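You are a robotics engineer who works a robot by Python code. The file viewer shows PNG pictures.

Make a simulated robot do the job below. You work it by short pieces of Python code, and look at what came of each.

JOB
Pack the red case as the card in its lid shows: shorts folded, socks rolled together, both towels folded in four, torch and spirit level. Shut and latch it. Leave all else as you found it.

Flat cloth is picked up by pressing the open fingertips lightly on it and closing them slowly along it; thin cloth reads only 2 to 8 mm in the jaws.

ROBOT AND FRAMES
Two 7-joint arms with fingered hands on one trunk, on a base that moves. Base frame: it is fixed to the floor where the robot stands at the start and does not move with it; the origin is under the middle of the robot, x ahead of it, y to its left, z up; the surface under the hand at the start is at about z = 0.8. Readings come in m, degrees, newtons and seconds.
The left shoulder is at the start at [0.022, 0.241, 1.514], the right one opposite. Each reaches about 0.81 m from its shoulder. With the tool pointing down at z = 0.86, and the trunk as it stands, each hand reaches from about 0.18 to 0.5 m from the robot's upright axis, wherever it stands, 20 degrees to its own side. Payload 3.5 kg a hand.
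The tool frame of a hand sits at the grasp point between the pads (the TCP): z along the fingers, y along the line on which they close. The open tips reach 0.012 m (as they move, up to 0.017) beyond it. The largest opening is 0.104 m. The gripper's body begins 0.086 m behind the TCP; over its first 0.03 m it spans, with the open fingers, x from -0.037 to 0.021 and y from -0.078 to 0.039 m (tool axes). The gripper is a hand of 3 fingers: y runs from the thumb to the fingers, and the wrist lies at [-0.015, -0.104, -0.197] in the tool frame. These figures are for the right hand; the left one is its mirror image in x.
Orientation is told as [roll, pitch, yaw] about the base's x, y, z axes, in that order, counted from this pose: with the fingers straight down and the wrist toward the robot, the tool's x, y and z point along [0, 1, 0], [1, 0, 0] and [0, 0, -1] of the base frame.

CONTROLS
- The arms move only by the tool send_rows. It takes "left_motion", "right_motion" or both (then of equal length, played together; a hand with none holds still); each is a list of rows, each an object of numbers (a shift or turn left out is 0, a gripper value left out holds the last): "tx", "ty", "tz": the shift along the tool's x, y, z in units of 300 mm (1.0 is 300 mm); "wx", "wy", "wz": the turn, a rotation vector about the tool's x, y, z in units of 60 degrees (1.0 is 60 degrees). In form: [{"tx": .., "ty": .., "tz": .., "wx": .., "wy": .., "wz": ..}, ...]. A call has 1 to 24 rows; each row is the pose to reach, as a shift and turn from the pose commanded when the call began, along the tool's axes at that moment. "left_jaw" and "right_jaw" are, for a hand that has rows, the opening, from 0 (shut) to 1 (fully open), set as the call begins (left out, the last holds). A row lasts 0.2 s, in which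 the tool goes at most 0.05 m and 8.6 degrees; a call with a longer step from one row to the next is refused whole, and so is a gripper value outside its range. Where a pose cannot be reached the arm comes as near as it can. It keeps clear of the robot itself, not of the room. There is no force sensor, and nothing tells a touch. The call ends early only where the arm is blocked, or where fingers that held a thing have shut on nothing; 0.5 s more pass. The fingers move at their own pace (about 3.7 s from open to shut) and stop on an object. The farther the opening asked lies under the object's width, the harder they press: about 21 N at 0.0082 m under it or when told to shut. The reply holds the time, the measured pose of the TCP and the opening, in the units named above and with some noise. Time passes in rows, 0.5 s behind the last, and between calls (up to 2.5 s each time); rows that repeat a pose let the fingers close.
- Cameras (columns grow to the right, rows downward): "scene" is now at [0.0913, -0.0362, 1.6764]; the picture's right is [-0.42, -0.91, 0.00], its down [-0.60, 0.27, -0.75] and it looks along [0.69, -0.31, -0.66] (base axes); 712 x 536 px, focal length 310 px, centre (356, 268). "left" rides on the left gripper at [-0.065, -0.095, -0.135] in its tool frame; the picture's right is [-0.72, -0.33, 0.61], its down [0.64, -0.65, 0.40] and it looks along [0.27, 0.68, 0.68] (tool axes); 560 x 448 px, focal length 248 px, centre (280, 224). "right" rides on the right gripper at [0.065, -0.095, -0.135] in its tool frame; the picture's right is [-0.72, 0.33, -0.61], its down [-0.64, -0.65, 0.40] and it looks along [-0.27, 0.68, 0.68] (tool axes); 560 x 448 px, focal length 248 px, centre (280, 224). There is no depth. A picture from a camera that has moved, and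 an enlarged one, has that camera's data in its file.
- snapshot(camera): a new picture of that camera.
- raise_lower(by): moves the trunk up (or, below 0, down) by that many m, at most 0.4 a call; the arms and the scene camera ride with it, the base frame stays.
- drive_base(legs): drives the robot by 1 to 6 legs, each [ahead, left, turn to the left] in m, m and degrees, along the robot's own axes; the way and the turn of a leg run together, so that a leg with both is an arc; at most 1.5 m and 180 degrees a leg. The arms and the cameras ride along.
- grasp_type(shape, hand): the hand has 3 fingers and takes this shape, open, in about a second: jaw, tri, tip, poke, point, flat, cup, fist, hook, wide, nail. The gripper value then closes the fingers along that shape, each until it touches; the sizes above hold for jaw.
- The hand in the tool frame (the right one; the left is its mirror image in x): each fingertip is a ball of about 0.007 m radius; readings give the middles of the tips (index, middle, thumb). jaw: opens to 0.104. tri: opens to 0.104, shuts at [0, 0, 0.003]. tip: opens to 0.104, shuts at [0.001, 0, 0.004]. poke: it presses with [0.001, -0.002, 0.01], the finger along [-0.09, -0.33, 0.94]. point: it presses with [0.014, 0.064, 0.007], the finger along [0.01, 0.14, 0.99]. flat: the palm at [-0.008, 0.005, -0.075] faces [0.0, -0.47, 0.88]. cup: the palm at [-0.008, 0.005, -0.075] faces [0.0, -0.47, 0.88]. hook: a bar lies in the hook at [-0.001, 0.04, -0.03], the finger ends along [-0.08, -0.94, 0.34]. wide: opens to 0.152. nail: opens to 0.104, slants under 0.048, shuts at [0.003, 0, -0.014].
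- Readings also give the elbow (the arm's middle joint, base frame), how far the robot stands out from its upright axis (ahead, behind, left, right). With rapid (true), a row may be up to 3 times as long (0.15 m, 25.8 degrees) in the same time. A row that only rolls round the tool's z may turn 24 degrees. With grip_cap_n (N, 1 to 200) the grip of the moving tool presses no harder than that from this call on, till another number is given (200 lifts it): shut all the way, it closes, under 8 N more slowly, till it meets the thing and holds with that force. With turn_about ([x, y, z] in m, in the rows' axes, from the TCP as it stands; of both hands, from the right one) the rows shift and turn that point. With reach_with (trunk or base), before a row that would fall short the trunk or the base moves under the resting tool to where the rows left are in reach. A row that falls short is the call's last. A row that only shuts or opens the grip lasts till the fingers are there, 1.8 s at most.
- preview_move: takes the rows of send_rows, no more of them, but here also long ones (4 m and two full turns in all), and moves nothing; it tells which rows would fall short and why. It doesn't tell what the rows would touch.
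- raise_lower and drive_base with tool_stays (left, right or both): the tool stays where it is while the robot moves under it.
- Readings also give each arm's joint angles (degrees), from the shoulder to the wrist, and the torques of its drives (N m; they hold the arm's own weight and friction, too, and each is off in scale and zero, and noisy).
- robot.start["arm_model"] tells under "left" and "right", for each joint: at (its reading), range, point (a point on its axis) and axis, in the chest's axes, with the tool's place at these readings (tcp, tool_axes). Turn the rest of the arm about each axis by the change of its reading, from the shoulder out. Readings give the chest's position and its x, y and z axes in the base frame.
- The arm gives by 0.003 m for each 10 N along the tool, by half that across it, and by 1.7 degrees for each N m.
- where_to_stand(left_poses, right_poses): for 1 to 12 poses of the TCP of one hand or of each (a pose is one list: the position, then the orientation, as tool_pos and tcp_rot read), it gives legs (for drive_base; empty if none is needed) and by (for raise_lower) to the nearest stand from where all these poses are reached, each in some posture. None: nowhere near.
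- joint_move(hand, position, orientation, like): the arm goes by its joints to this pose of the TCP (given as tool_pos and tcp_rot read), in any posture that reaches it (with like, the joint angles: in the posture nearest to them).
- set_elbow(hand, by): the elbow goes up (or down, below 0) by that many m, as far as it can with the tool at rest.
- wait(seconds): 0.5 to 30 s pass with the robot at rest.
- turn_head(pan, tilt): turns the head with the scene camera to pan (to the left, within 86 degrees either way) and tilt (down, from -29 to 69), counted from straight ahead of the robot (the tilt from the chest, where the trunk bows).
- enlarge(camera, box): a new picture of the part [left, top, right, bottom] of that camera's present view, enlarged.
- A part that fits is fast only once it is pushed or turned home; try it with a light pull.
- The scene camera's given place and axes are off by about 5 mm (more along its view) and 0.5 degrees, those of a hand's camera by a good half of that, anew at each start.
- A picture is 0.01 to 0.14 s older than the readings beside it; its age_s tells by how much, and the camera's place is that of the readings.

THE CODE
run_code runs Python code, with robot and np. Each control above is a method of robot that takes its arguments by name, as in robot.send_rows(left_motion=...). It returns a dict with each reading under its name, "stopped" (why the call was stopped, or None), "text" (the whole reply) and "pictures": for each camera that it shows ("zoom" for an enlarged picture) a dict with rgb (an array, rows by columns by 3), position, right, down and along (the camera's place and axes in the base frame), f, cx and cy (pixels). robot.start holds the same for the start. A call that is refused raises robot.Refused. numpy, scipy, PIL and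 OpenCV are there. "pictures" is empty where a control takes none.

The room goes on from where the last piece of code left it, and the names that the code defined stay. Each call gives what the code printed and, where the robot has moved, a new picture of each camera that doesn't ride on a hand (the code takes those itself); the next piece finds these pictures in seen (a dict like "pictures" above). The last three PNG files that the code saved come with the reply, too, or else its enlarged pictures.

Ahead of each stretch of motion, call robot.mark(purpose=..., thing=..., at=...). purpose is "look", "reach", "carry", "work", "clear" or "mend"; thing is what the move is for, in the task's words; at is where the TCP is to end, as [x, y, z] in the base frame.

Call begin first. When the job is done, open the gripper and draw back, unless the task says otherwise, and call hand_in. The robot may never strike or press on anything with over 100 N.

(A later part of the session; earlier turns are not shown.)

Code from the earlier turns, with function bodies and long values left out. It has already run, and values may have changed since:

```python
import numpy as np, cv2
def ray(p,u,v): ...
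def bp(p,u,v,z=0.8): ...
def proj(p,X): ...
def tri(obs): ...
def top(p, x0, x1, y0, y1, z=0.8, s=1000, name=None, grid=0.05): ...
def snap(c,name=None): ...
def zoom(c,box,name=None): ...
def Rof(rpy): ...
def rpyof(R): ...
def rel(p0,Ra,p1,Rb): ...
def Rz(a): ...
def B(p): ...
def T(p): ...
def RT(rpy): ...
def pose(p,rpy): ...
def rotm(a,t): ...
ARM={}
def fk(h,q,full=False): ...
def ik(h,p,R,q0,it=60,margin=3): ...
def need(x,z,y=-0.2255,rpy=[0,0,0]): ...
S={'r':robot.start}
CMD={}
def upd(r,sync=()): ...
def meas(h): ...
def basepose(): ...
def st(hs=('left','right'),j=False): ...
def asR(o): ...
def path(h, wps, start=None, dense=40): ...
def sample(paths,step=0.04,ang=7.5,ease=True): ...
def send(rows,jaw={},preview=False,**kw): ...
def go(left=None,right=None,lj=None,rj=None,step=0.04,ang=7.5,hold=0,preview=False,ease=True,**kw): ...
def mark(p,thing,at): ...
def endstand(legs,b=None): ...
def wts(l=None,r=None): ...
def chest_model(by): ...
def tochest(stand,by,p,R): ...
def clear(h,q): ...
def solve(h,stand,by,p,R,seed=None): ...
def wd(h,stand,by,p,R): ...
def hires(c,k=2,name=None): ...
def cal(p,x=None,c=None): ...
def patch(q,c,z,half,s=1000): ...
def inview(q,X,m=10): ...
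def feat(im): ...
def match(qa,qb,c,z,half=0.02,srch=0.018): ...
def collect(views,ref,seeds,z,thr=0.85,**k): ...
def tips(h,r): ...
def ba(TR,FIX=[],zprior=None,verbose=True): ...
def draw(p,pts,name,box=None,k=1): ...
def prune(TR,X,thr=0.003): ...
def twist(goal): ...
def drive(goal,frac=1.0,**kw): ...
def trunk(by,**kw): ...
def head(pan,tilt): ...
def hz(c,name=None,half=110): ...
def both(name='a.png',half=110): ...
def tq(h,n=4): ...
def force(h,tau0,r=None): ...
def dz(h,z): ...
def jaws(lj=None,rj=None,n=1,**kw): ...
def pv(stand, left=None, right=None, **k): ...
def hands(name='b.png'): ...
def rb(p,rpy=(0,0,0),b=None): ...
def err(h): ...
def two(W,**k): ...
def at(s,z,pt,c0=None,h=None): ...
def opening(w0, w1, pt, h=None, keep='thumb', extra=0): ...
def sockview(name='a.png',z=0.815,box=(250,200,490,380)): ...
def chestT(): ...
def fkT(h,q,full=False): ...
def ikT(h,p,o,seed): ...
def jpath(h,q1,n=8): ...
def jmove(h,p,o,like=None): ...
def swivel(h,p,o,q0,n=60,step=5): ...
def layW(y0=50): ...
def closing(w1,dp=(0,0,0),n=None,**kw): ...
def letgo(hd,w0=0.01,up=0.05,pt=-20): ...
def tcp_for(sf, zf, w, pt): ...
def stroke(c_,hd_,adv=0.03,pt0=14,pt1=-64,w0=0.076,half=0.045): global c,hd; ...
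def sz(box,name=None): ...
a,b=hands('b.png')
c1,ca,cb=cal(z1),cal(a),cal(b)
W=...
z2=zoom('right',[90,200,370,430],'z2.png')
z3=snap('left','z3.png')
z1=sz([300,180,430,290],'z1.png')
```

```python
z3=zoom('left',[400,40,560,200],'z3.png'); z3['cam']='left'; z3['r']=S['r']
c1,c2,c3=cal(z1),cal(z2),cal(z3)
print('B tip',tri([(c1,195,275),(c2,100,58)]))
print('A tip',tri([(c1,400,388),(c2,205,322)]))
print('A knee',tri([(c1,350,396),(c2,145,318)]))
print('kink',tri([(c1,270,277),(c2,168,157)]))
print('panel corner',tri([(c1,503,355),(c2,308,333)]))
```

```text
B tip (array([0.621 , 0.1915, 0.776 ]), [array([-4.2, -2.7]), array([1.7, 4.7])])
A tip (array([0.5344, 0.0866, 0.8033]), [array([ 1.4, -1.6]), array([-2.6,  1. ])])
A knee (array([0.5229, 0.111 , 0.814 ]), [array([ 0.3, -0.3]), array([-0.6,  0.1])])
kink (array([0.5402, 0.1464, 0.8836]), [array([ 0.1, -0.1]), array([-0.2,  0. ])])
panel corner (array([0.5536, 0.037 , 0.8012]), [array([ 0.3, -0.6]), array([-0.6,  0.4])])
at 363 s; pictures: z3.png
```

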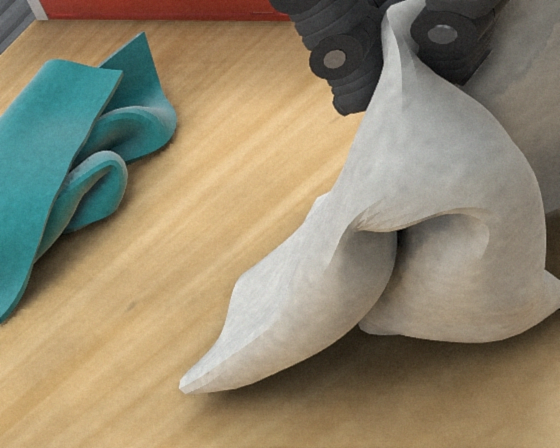

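```python
mark('mend','white towel',[0.60,0.14,0.975])
go(right=[([0.585,0.12,0.94],[-15,-5,0]),([0.60,0.14,0.975],[-32,-5,0])],step=0.02,ang=5)
st(('right',),j=True)
z2=zoom('right',[90,200,370,430],'z2.png'); z2['cam']='right'; z2['r']=S['r']
z3=zoom('left',[360,0,560,200],'z3.png'); z3['cam']='left'; z3['r']=S['r']
z1=sz([290,160,420,280],'z1.png')
```

```text
right T [0.6007 0.1399 0.9754] rpy [-31.9  -5.3  -0. ] err mm [ 0.7 -0.1  0.4] w 0.0
   q [72.5, -13.3, -88.0, 55.3, 18.1, -94.9, 59.7] tq [17.56, -4.54, 5.36, 2.02, -0.54, -0.09, 0.0] elbow [ 0.3562 -0.0156  1.181 ]
t 364.7 base [ 0.0437  0.132  -0.6   ] chest z 1.2869
at 365 s; pictures: scene, z2.png, z3.png, z1.png
```

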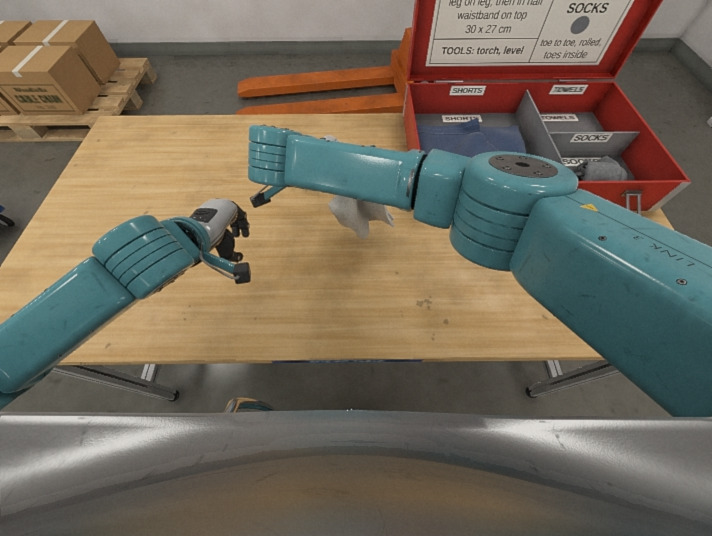

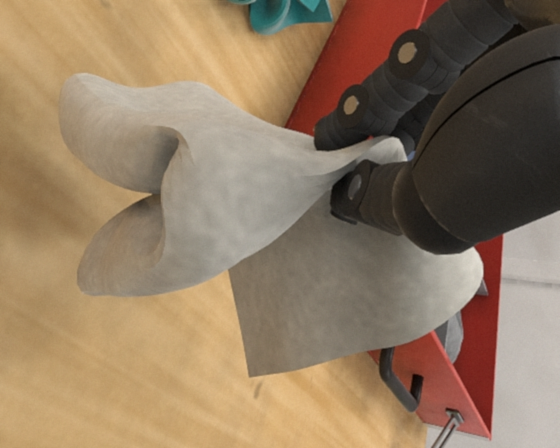

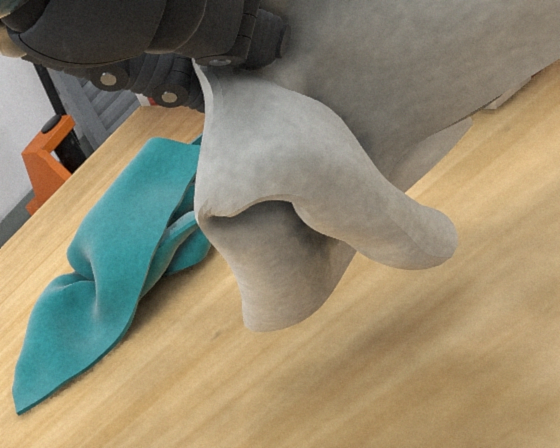

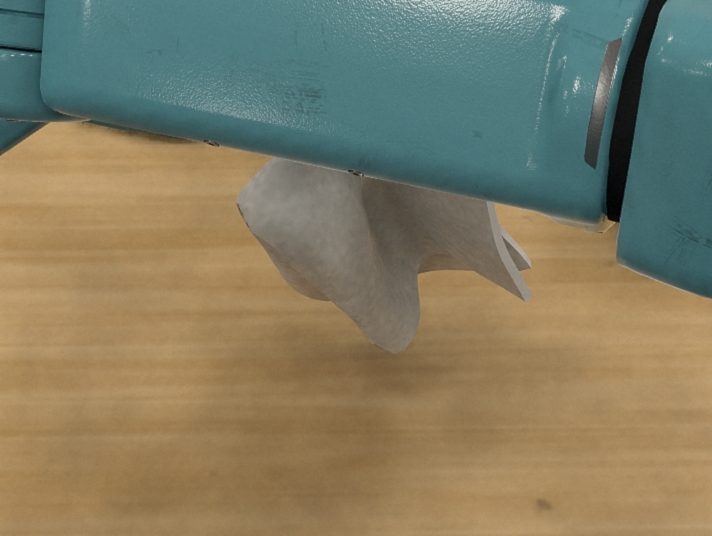

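```python
mark('work','white towel',[0.555,0.05,0.83])
W=[([0.48,0.09,0.975],[-26,-5,0]),([0.395,0.065,0.965],[-22,0,0]),([0.395,0.06,0.944],[-20,0,0]),([0.435,0.055,0.925],[-14,3,0]),([0.48,0.05,0.90],[-7,10,0]),([0.52,0.05,0.865],[0,20,0]),([0.555,0.05,0.832],[0,28,0])]
print(go(right=W,preview=True))
```

```text
every row is in reach
at 365 s; pictures: scene
```

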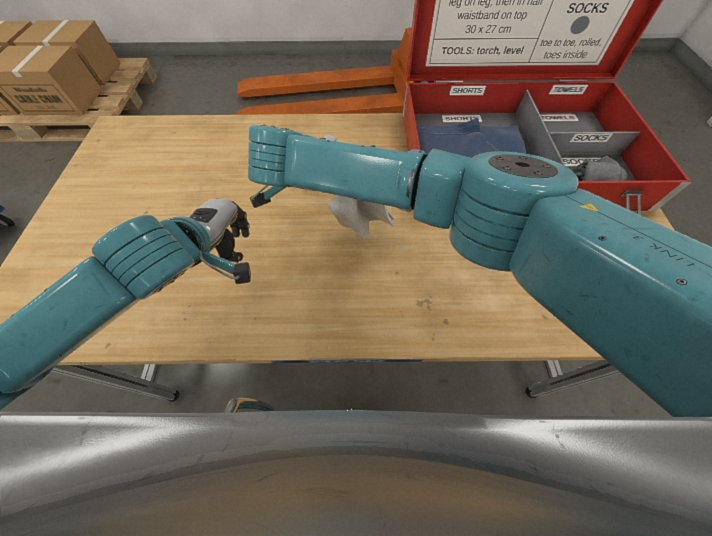

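```python
W[0]=([0.49,0.07,0.975],[-25,-5,0]); W[1]=([0.395,0.055,0.965],[-22,0,0]); W[2]=([0.395,0.055,0.944],[-20,0,0])
go(right=W,step=0.022,ang=5)
st(('right',),j=True)
z2=zoom('right',[60,180,400,448],'z2.png'); z2['cam']='right'; z2['r']=S['r']
z3=snap('left','z3.png')
z1=sz([310,210,460,340],'z1.png')
```

```text
right T [0.5552 0.0508 0.8325] rpy [ 0.2 28.1  0.2] err mm [0.2 0.8 0.5] w 0.0
   q [69.6, 10.0, -94.0, 54.5, 67.2, -63.7, 50.3] tq [18.08, -1.34, 5.64, 1.57, -0.01, 0.11, 0.03] elbow [ 0.3617 -0.1372  1.16  ]
t 371.4 base [ 0.0437  0.132  -0.6   ] chest z 1.2878
at 371 s; pictures: scene, z2.png, z3.png, z1.png
```

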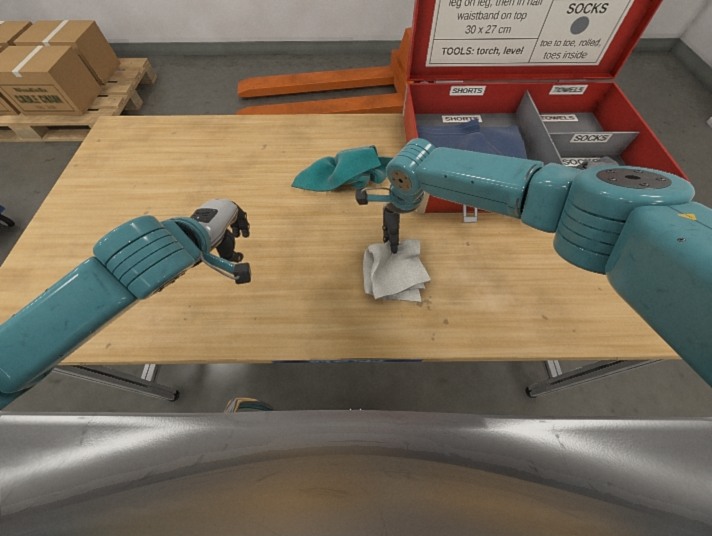

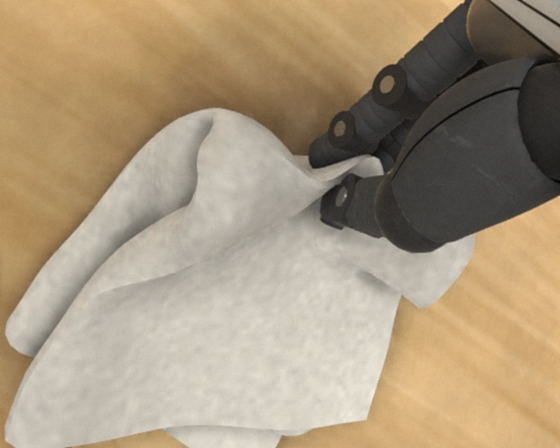

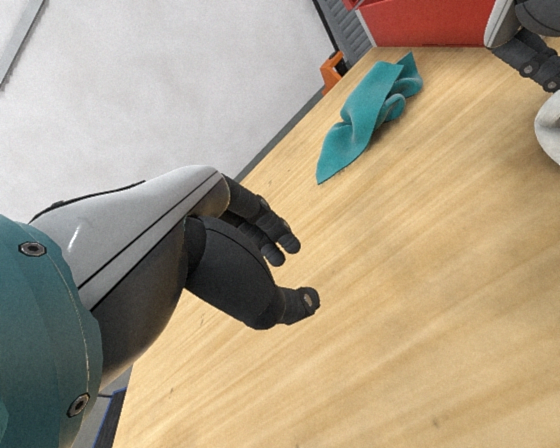

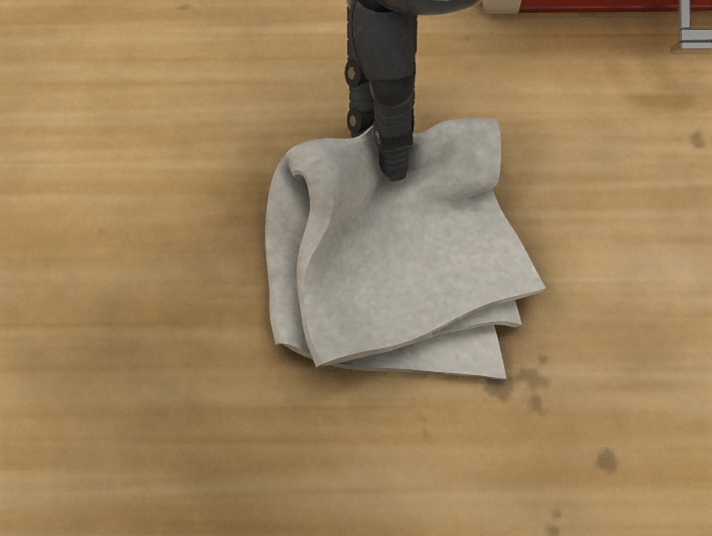

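```python
mark('clear','white towel',[0.575,0.05,0.90])
p0,R0=CMD['right']
send({'right':[(p0+np.array([0,0,0.001*i]),R0) for i in range(1,7)]},{'right':0.035})
go(right=[([0.575,0.05,0.865],[0,20,0]),([0.575,0.04,0.91],[0,8,0])],step=0.025)
st(('right',),j=True)
z2=zoom('right',[60,180,400,448],'z2.png'); z2['cam']='right'; z2['r']=S['r']
z1=sz([335,220,455,320],'z1.png')
top(cal(z1),0.38,0.62,-0.08,0.18,z=0.81,s=3000,name='t.png',grid=0.02)
```

```text
right T [0.5758 0.0398 0.9092] rpy [0.2 8.  0. ] err mm [ 0.8 -0.2 -0.8] w 0.0357
   q [77.0, 23.2, -97.5, 85.6, 46.0, -64.6, 75.1] tq [17.18, 0.22, 7.39, 1.5, -0.26, 0.17, 0.0] elbow [ 0.3608 -0.2054  1.198 ]
t 374.8 base [ 0.0437  0.132  -0.6   ] chest z 1.288
at 375 s; pictures: scene, z2.png, z1.png, t.png
```

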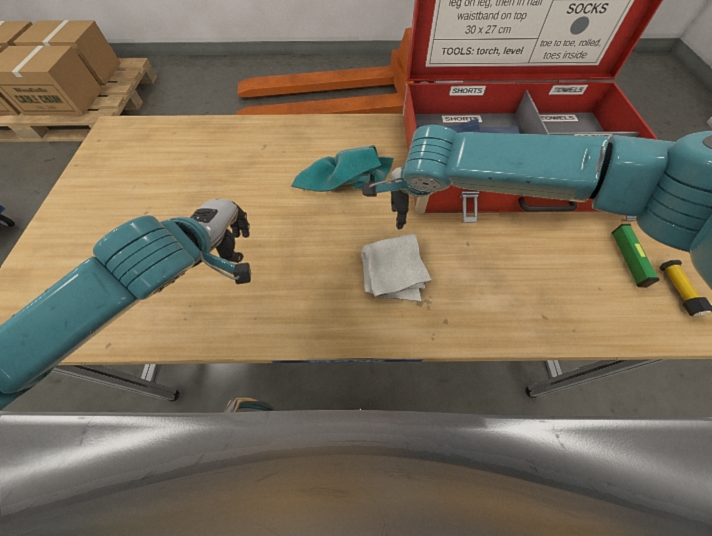

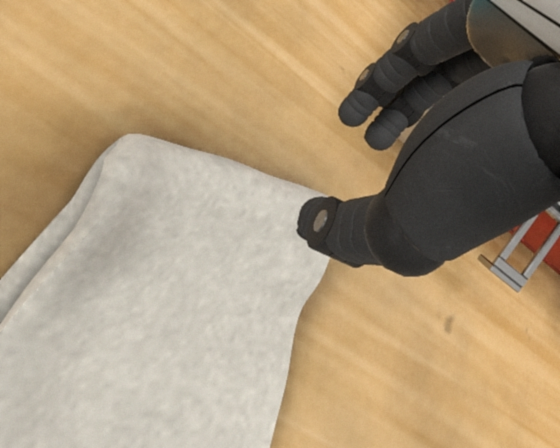

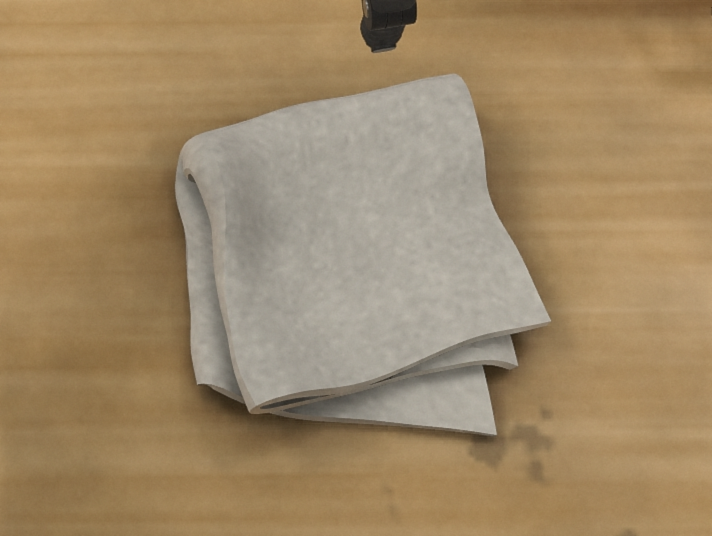

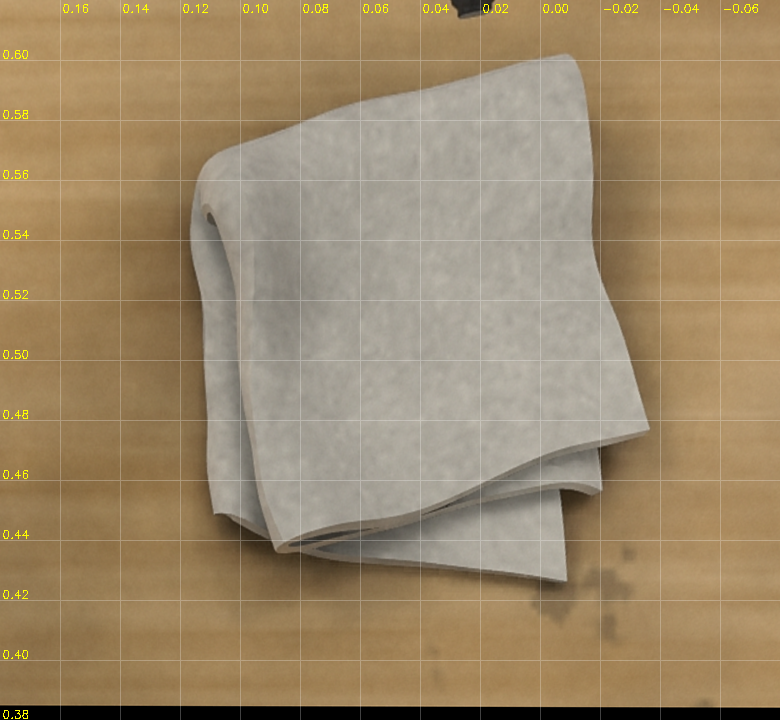

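```python
def thumb_pose(Tt,w,pt,yaw,roll=0):
    R=Rof([roll,pt,yaw]); return (np.array(Tt)-R@np.array([0,-(w/2+0.0085),0.003]),R)
Tt=np.array([0.4345,0.004,0.8105])
p0,R0=thumb_pose(Tt,0.07,-4.5,-3)
mark('reach','white towel',p0)
go(right=[(p0+[0.02,0.005,0.07],R0),(p0+[0,0,0.022],R0)],rj=0.07,step=0.022)
st(('right',),j=True)
z2=hz('right','z2.png',half=150)
print(tips('right',S['r']))
```

```text
right T [0.4787 0.0017 0.839 ] rpy [ 0.1 -4.5 -2.9] err mm [ 1.1 -0.1  0.1] w 0.0697
   q [64.2, 33.7, -107.2, 107.9, 9.4, -72.4, 103.1] tq [13.91, 1.49, 6.25, 2.98, -0.34, -0.05, -0.03] elbow [ 0.3124 -0.2567  1.146 ]
t 377.5 base [ 0.0437  0.132  -0.6   ] chest z 1.2875
[[ 0.5205  0.0054  0.8388]
 [ 0.5197 -0.0114  0.8386]
 [ 0.4353  0.0042  0.8326]]
at 378 s; pictures: scene, z2.png
```

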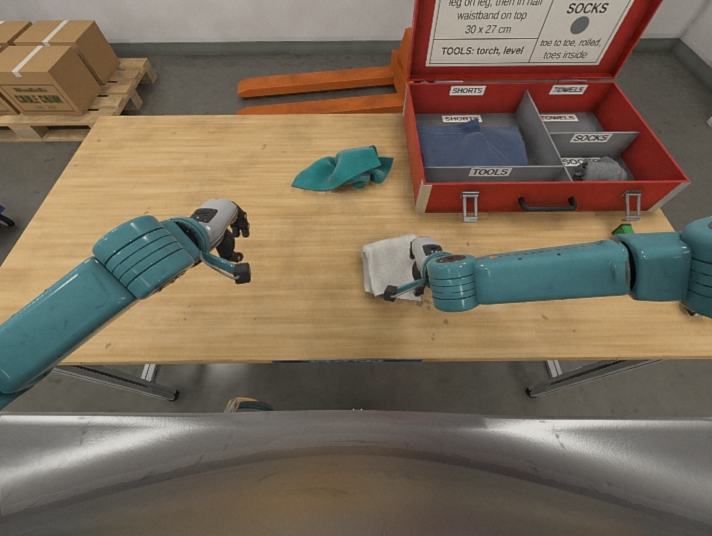

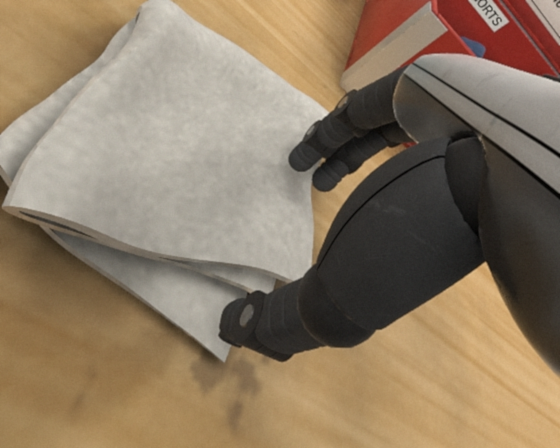

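```python
Tt=np.array([0.4335,0.006,0.8105])
go(right=[thumb_pose(Tt,0.07,-4.5,1)],step=0.008)
st(('right',))
z2=hz('right','z2.png',half=150)
mark('work','white towel',thumb_pose(Tt,0.04,-7,12)[0])
n=6
rows=[thumb_pose(Tt,0.07-0.032*(i+1)/n,-4.5-2.5*(i+1)/n,1+12*(i+1)/n) for i in range(n)]
send({'right':rows},{'right':0.038},grip_cap_n=25)
st(('right',))
print(tips('right',S['r']))
z3=hz('right','z3.png',half=150)
z1=sz([335,220,455,320],'z1.png')
```

```text
right T [0.4779 0.0069 0.8188] rpy [ 0.1 -4.8  0.8] err mm [1.3 0.2 1.9] w 0.0699
t 378.7 base [ 0.0437  0.132  -0.6   ] chest z 1.2875
right T [0.4615 0.0124 0.8194] rpy [ 0.1 -7.2 12.6] err mm [1.8 0.3 2.6] w 0.0281
t 380.4 base [ 0.0437  0.132  -0.6   ] chest z 1.2879
[[0.4785 0.022  0.8192]
 [0.4816 0.0053 0.8185]
 [0.4454 0.0104 0.8163]]
at 381 s; pictures: scene, z2.png, z3.png, z1.png
```

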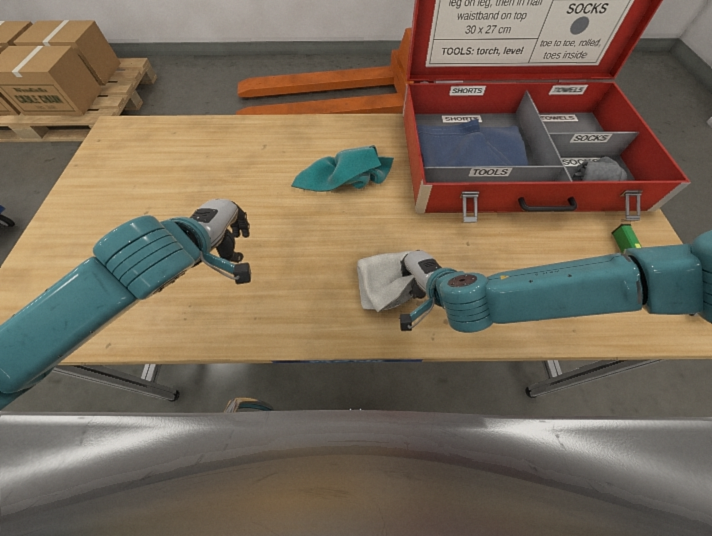

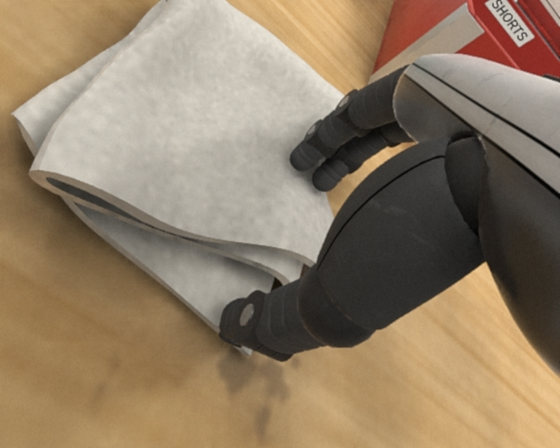

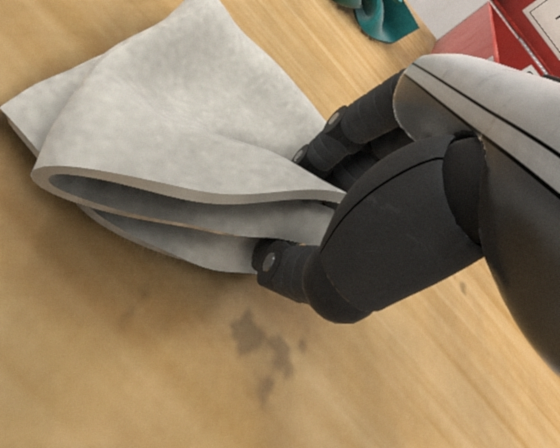

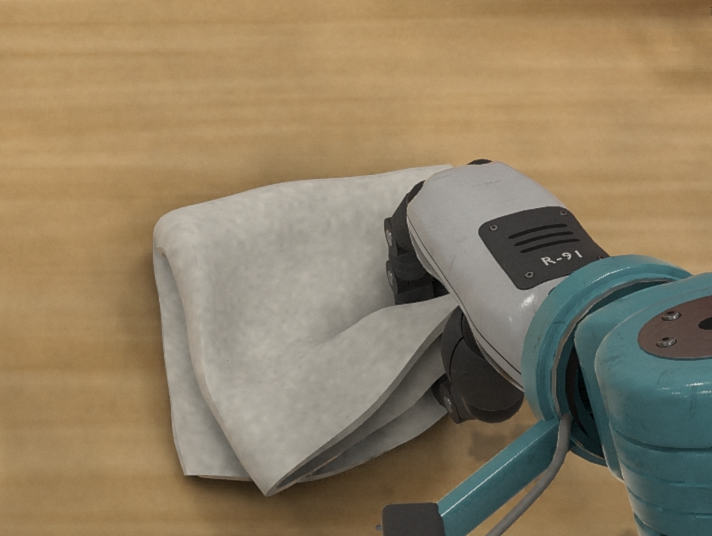

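```python
p0,R0=CMD['right']
go(right=[(p0+[-0.002,0,0.012],R0)],step=0.005)
st(('right',))
z3=hz('right','z3.png',half=110)
z1=sz([335,230,455,330],'z1.png')
```

```text
right T [0.4582 0.0118 0.8292] rpy [ 0.1 -7.1 13.2] err mm [ 0.5 -0.2  0.4] w 0.025
t 381.6 base [ 0.0437  0.132  -0.6   ] chest z 1.2879
at 382 s; pictures: scene, z3.png, z1.png
```

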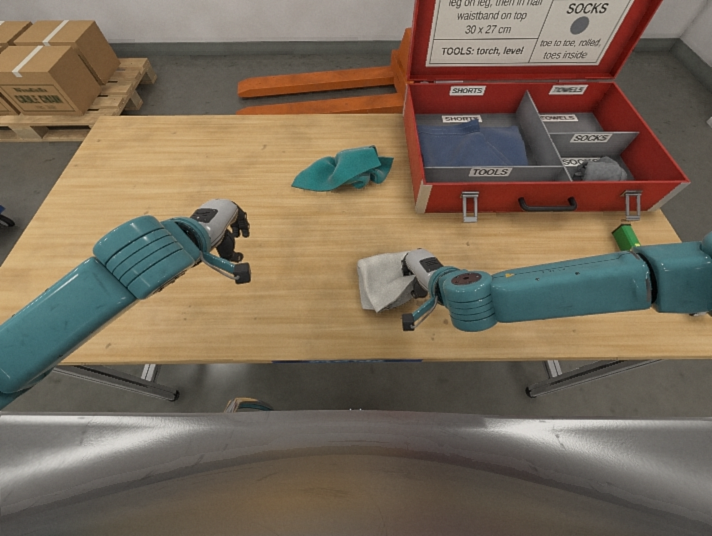

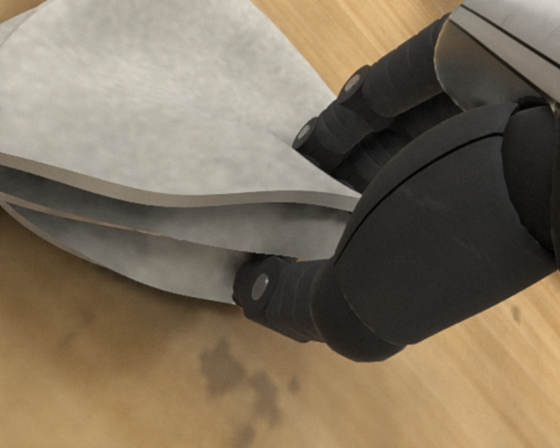

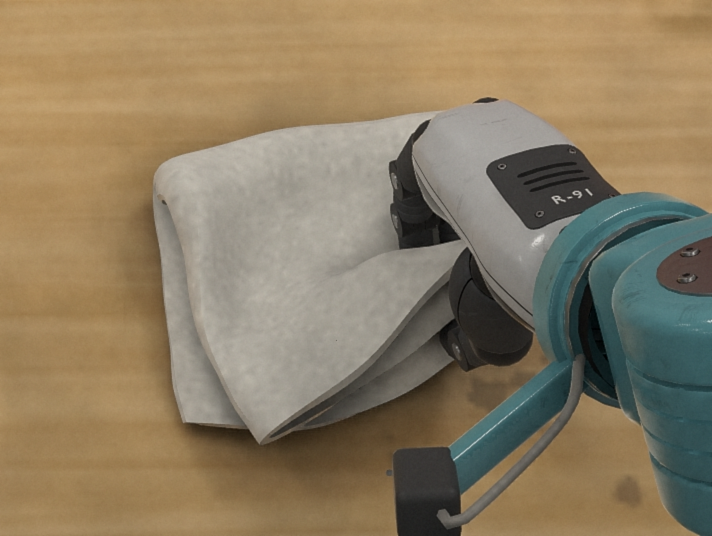

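```python
p0,R0=CMD['right']
rows=[(p0+R0[:,1]*0.011*(i+1)/4+[0,0,0.0005*(i+1)],R0) for i in range(4)]
send({'right':rows},{'right':0.05})
st(('right',)); print(tips('right',S['r']))
z3=hz('right','z3.png',half=110)
z1=sz([335,230,455,330],'z1.png')
```

```text
right T [0.4691 0.0147 0.8322] rpy [ 0.1 -7.1 13.1] err mm [0.7 0.2 0. ] w 0.0483
t 383.0 base [ 0.0437  0.132  -0.6   ] chest z 1.2879
[[0.499  0.0278 0.8326]
 [0.5033 0.0119 0.8316]
 [0.4373 0.0076 0.8252]]
at 383 s; pictures: scene, z3.png, z1.png
```

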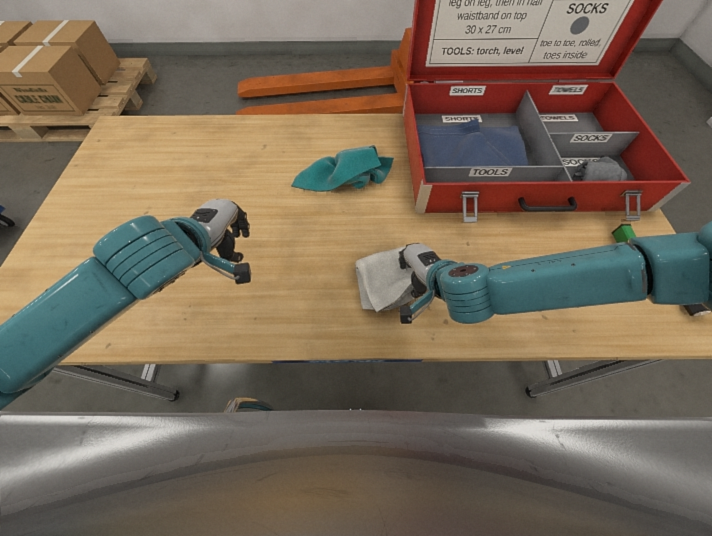

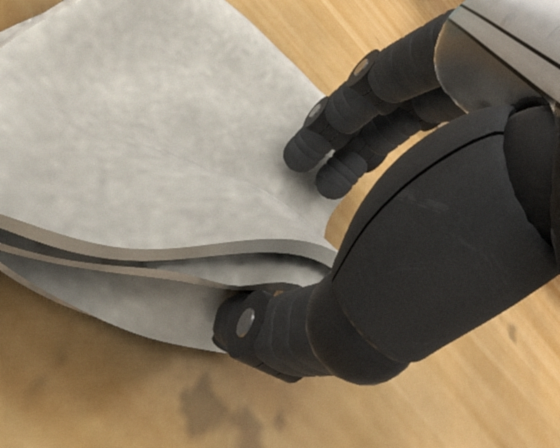

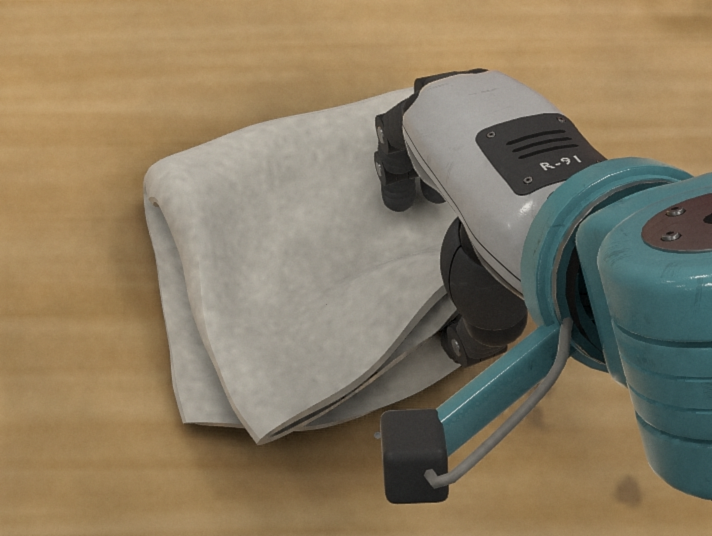

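```python
p0,R0=CMD['right']
closing(0.0,dp=(-0.002,-0.002,-0.001),n=10,grip_cap_n=14)
z2=hz('right','z2.png',half=110)
p0,R0=CMD['right']
go(right=[(p0+[0.008,0,0.035],Rof([0,-7,13]))],step=0.012)
st(('right',)); print(tips('right',S['r']))
z3=hz('right','z3.png',half=160)
z1=sz([335,220,455,320],'z1.png')
```

```text
right T [0.4749 0.0126 0.8659] rpy [ 0.1 -7.  13.1] err mm [ 0.5  0.  -0.3] w 0.0
t 388.4 base [ 0.0437  0.132  -0.6   ] chest z 1.2879
[[0.4787 0.0155 0.8622]
 [0.4827 0.0044 0.8621]
 [0.4605 0.0077 0.8586]]
at 389 s; pictures: scene, z2.png, z3.png, z1.png
```

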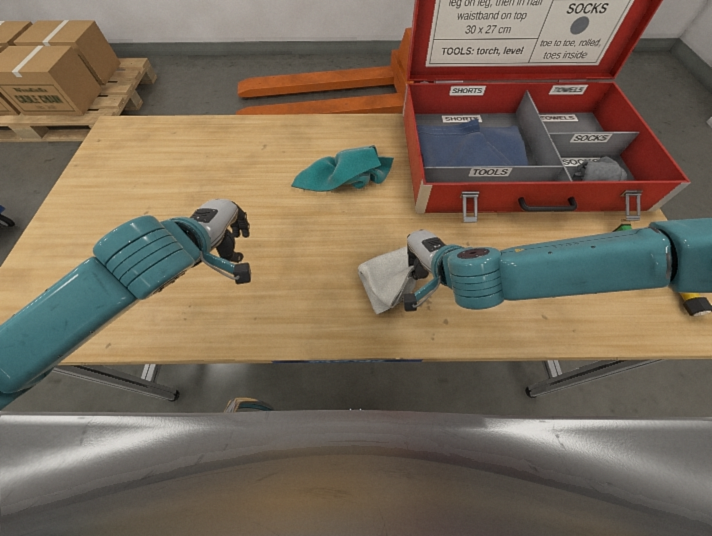

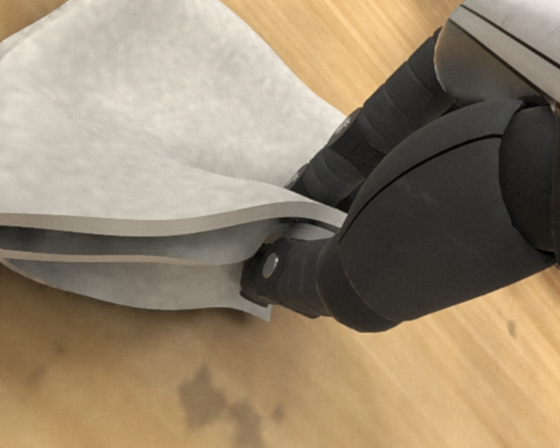

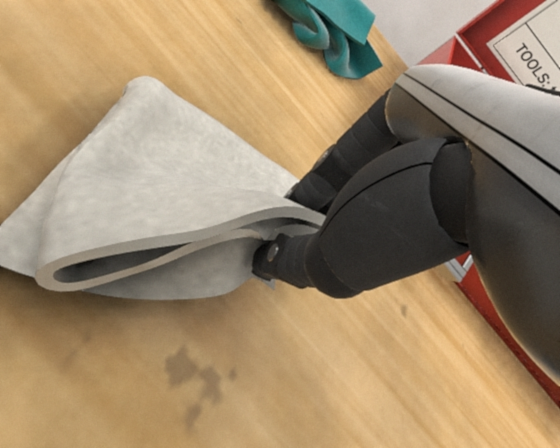

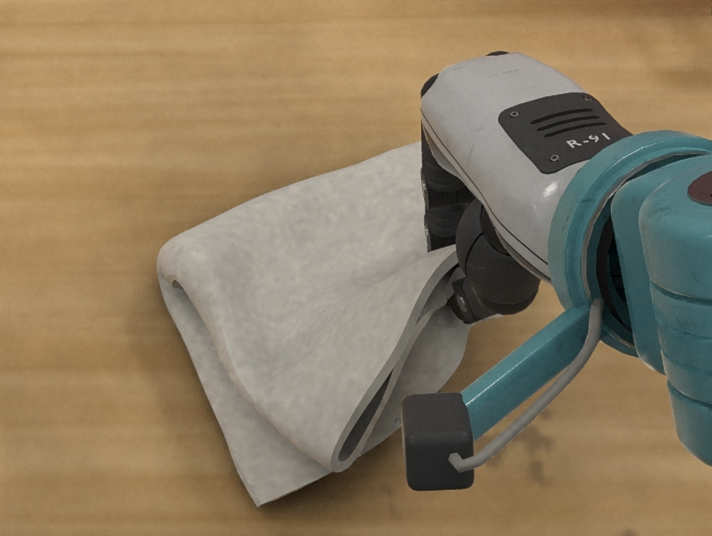

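```python
p0,R0=CMD['right']
go(right=[(p0+[-0.03,-0.012,-0.002],Rof([0,-7,10])),(p0+[-0.055,-0.02,-0.018],Rof([0,-20,5]))],step=0.012)
st(('right',),j=True); print(tips('right',S['r']))
z3=hz('right','z3.png',half=160)
z1=sz([335,230,455,330],'z1.png')
a=snap('left','l.png')
```

```text
right T [ 0.4206 -0.0074  0.8484] rpy [  0.1 -19.9   5. ] err mm [1.3 0.1 0.2] w 0.0
   q [56.3, 40.1, -115.7, 119.6, -22.6, -80.1, 110.1] tq [10.25, 2.45, 4.57, 4.06, -0.5, -0.17, 0.01] elbow [ 0.2736 -0.2864  1.124 ]
t 390.4 base [ 0.0437  0.132  -0.6   ] chest z 1.2874
[[ 0.4255 -0.0049  0.8458]
 [ 0.4282 -0.0182  0.8449]
 [ 0.4078 -0.0103  0.8388]]
at 391 s; pictures: scene, z3.png, z1.png, l.png
```

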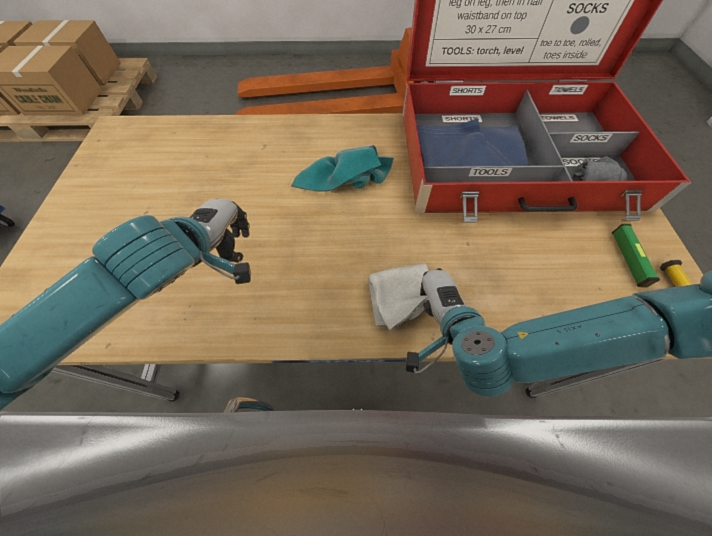

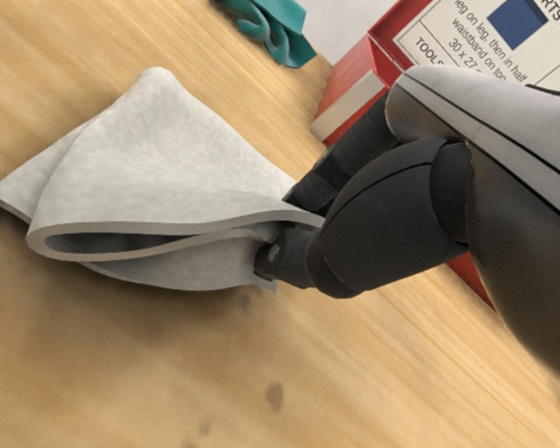

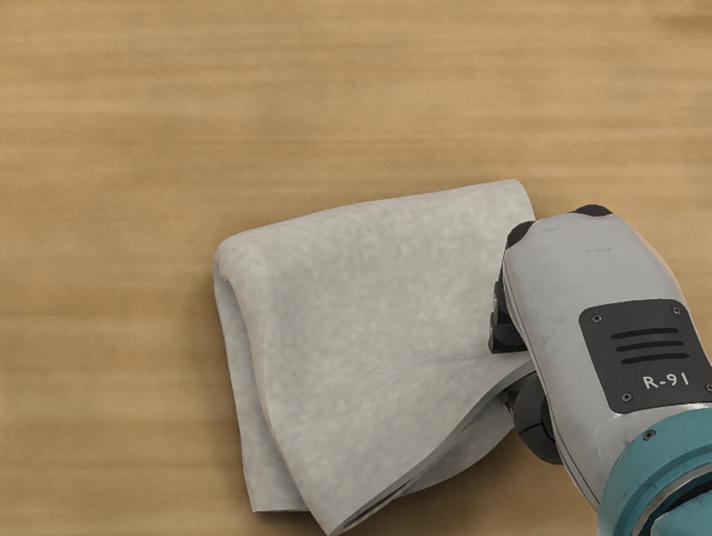

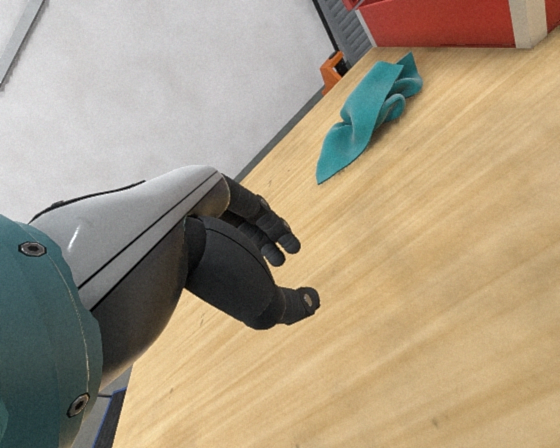

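```python
z3=zoom('right',[195,255,295,335],'z3.png')
z1=sz([385,280,445,330],'z1.png')
```

```text
at 391 s; pictures: z3.png, z1.png
```

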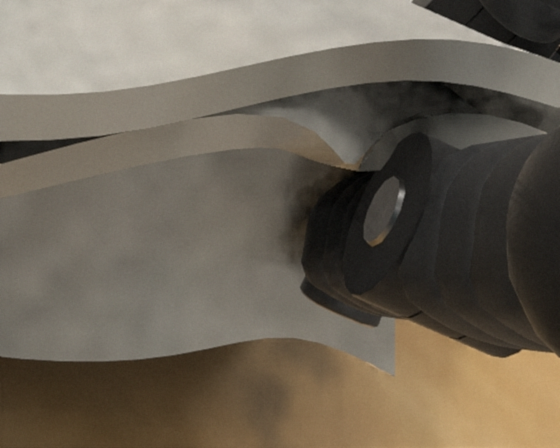

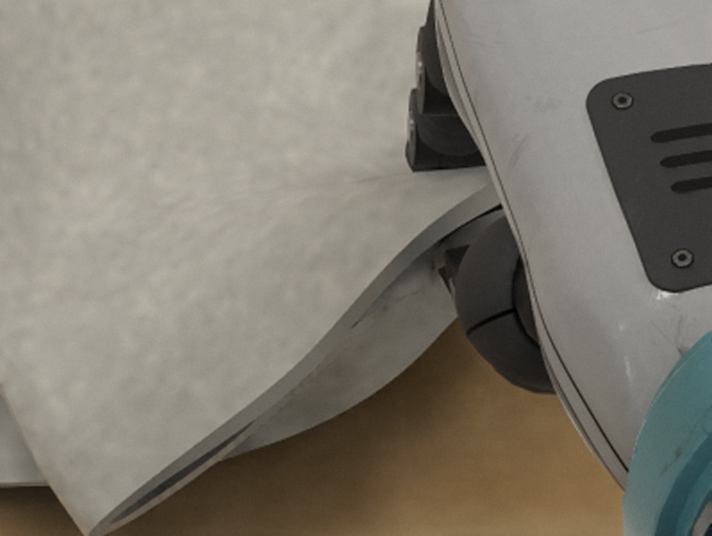

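```python
z3=zoom('right',[50,150,290,342],'z3.png'); z3['cam']='right'; z3['r']=S['r']
z1=sz([350,255,450,340],'z1.png')
```

```text
at 391 s; pictures: z3.png, z1.png
```

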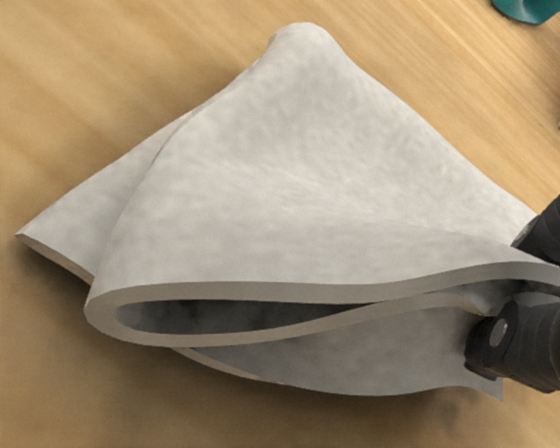

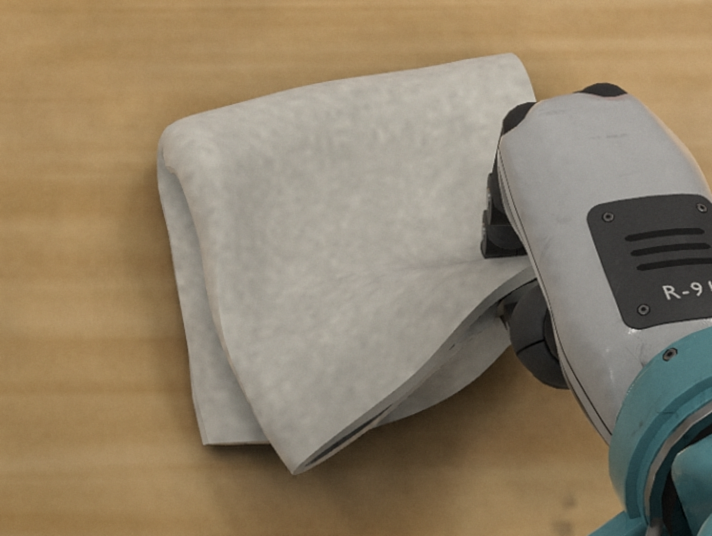

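```python
c1,c2=cal(z1),cal(z3)
print('A',tri([(c1,296,474),(c2,84,312)]))
print('B',tri([(c1,203,445),(c2,15,235)]))
print('kink',tri([(c1,175,125),(c2,300,23)]))
print('top edge mid',tri([(c1,420,370),(c2,360,285)]))
print('fold right end',bp(c1,520,55,0.82))
for z in (0.805,0.81,0.815,0.82): print(z,bp(c1,380,424,z),bp(c1,470,385,z),bp(c2,190,350,z),bp(c2,350,396,z))
```

```text
A (array([0.3565, 0.062 , 0.8287]), [array([-0.5,  0.7]), array([ 1.9, -0.3])])
B (array([0.3753, 0.0884, 0.804 ]), [array([ 0.7, -1. ]), array([-2.5,  0.4])])
kink (array([0.4775, 0.0969, 0.8319]), [array([-2.3,  1.3]), array([2.7, 0.9])])
top edge mid (array([0.3819, 0.0268, 0.85  ]), [array([-7.8,  1. ]), array([10. ,  5.5])])
fold right end [ 0.5123 -0.0267  0.82  ]
0.805 [0.3815 0.0309 0.805 ] [0.3949 0.0002 0.805 ] [0.3782 0.0454 0.805 ] [0.3948 0.0072 0.805 ]
0.81 [0.3797 0.0317 0.81  ] [0.393  0.0013 0.81  ] [0.3748 0.0453 0.81  ] [0.3908 0.0085 0.81  ]
0.815 [0.3779 0.0325 0.815 ] [0.391  0.0023 0.815 ] [0.3715 0.0451 0.815 ] [0.3869 0.0098 0.815 ]
0.82 [0.376  0.0332 0.82  ] [0.3891 0.0034 0.82  ] [0.3681 0.045  0.82  ] [0.3829 0.0111 0.82  ]
at 391 s; pictures: none, as the robot has not moved
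```

```python
print({k:ARM['right'][k] for k in ARM['right'] if k not in('pt','ax','tcp','R')} if isinstance(ARM['right'],dict) else None)
drive((-0.06,0.11,0),tool_stays='right')
p0,R0=CMD['right']
W=[(p0+[0.003,0,0.008],Rof([0,-50,15]))]
print(go(right=W,preview=True))
st(j=True)
```

```text
{'at': array([ -5.58,  26.13,   5.33,  85.52,  32.37, -45.83,  -9.36]), 'rng': array([[ -66.,  170.],
       [ -23.,  147.],
       [-147.,  147.],
       [   2.,  144.],
       [-164.,  164.],
       [-115.,  115.],
       [-172.,  172.]])}
left T [0.3685 0.3162 0.96  ] rpy [  0.  -10.2   0.4] err mm [0. 0. 0.] w 0.0309
right T [ 0.4238 -0.0083  0.848 ] rpy [ -0.  -20.1   5.1] err mm [0. 0. 0.] w 0.0
t 393.2 base [-0.0554  0.1091 -0.2   ] chest z 1.2873
every row is in reach
left T [0.3685 0.3162 0.96  ] rpy [  0.  -10.2   0.4] err mm [0. 0. 0.] w 0.0309
   q [17.4, 43.9, -37.6, 133.2, 6.5, -80.5, 54.1] tq [6.38, 4.88, 3.76, 3.81, -0.42, 0.49, 0.01] elbow [0.0651 0.5461 1.068 ]
right T [ 0.4238 -0.0083  0.848 ] rpy [ -0.  -20.1   5.1] err mm [0. 0. 0.] w 0.0
   q [62.7, 33.3, -110.2, 103.0, -11.6, -67.0, 108.0] tq [13.92, 0.83, 6.21, 3.26, -0.52, -0.23, 0.03] elbow [ 0.2117 -0.2746  1.139 ]
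t 393.2 base [-0.0554  0.1091 -0.2   ] chest z 1.2873
at 393 s; pictures: scene
```

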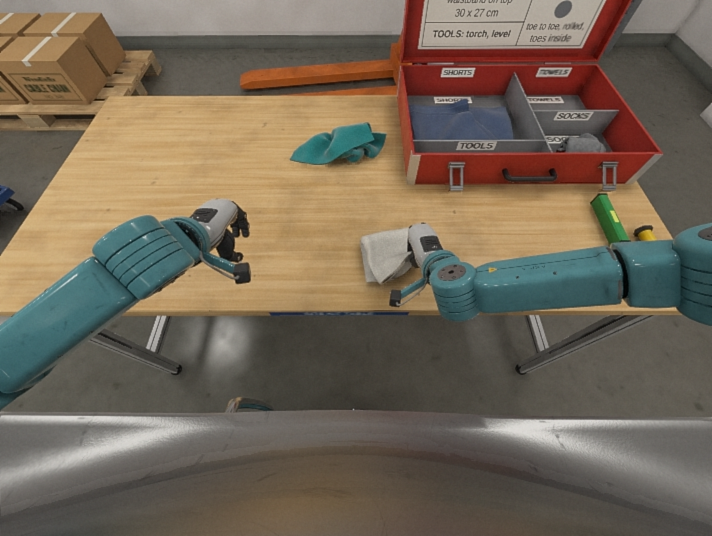

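```python
go(right=[(p0+[0.003,0,0.008],Rof([0,-50,10]))],step=0.02,ang=6)
p0,R0=CMD['right']
rows=[(p0+R0[:,1]*0.019*(i+1)/7,R0) for i in range(7)]
send({'right':rows},{'right':0.04})
st(('right',),j=True); print(tips('right',S['r']))
z3=hz('right','z3.png',half=120)
z1=sz([350,205,450,300],'z1.png')
```

```text
right T [ 0.4385 -0.0066  0.8708] rpy [  0.1 -50.1  10. ] err mm [-0.4 -0.4  0.2] w 0.0399
   q [52.8, 31.8, -113.0, 92.0, -53.8, -75.3, 127.0] tq [12.66, 1.89, 5.26, 3.42, -0.48, -0.53, 0.0] elbow [ 0.1845 -0.268   1.099 ]
t 396.8 base [-0.0554  0.109  -0.2   ] chest z 1.2876
[[ 0.4578  0.0032  0.8888]
 [ 0.4602 -0.0139  0.8886]
 [ 0.4228 -0.0087  0.8472]]
at 397 s; pictures: scene, z3.png, z1.png
```

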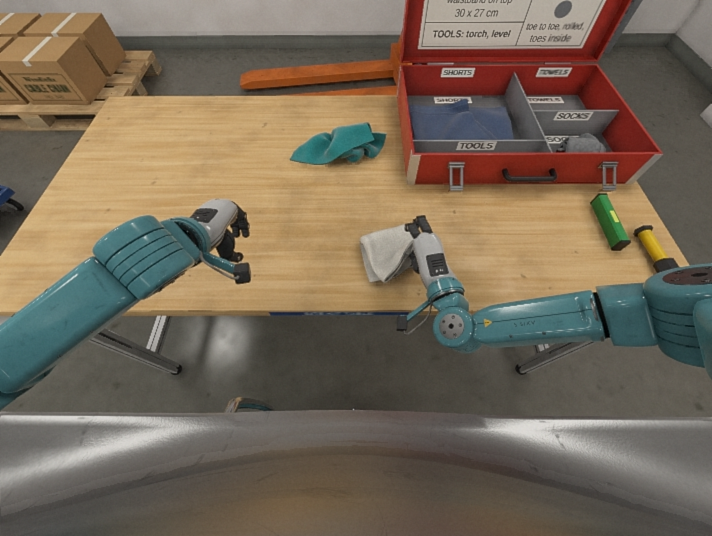

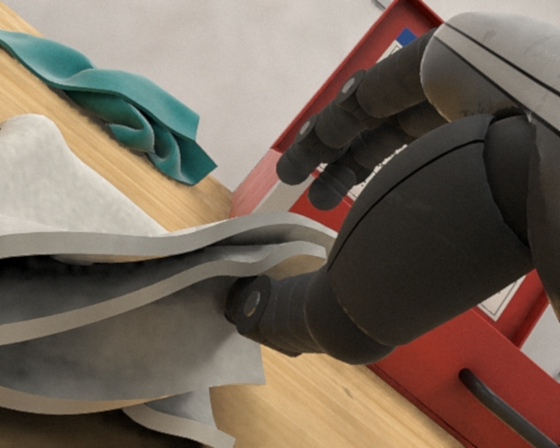

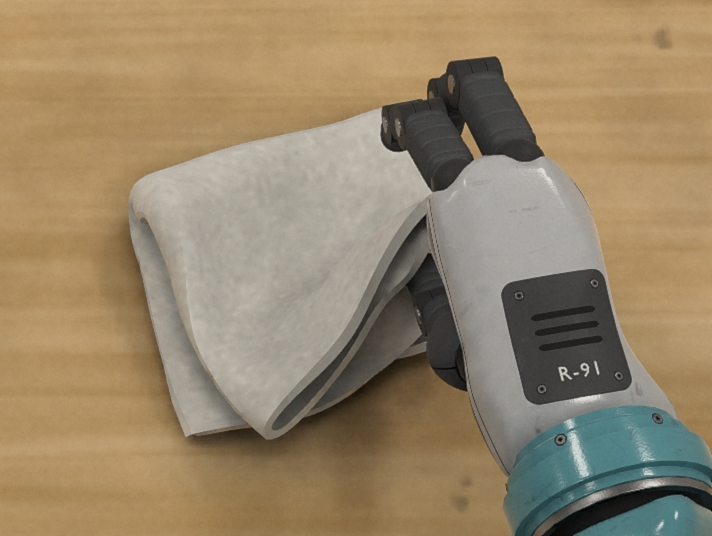

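```python
z3=zoom('right',[60,240,300,432],'z3.png'); z3['cam']='right'; z3['r']=S['r']
z1=sz([370,240,430,295],'z1.png')
a=snap('left','l.png')
```

```text
at 397 s; pictures: z3.png, z1.png, l.png
```

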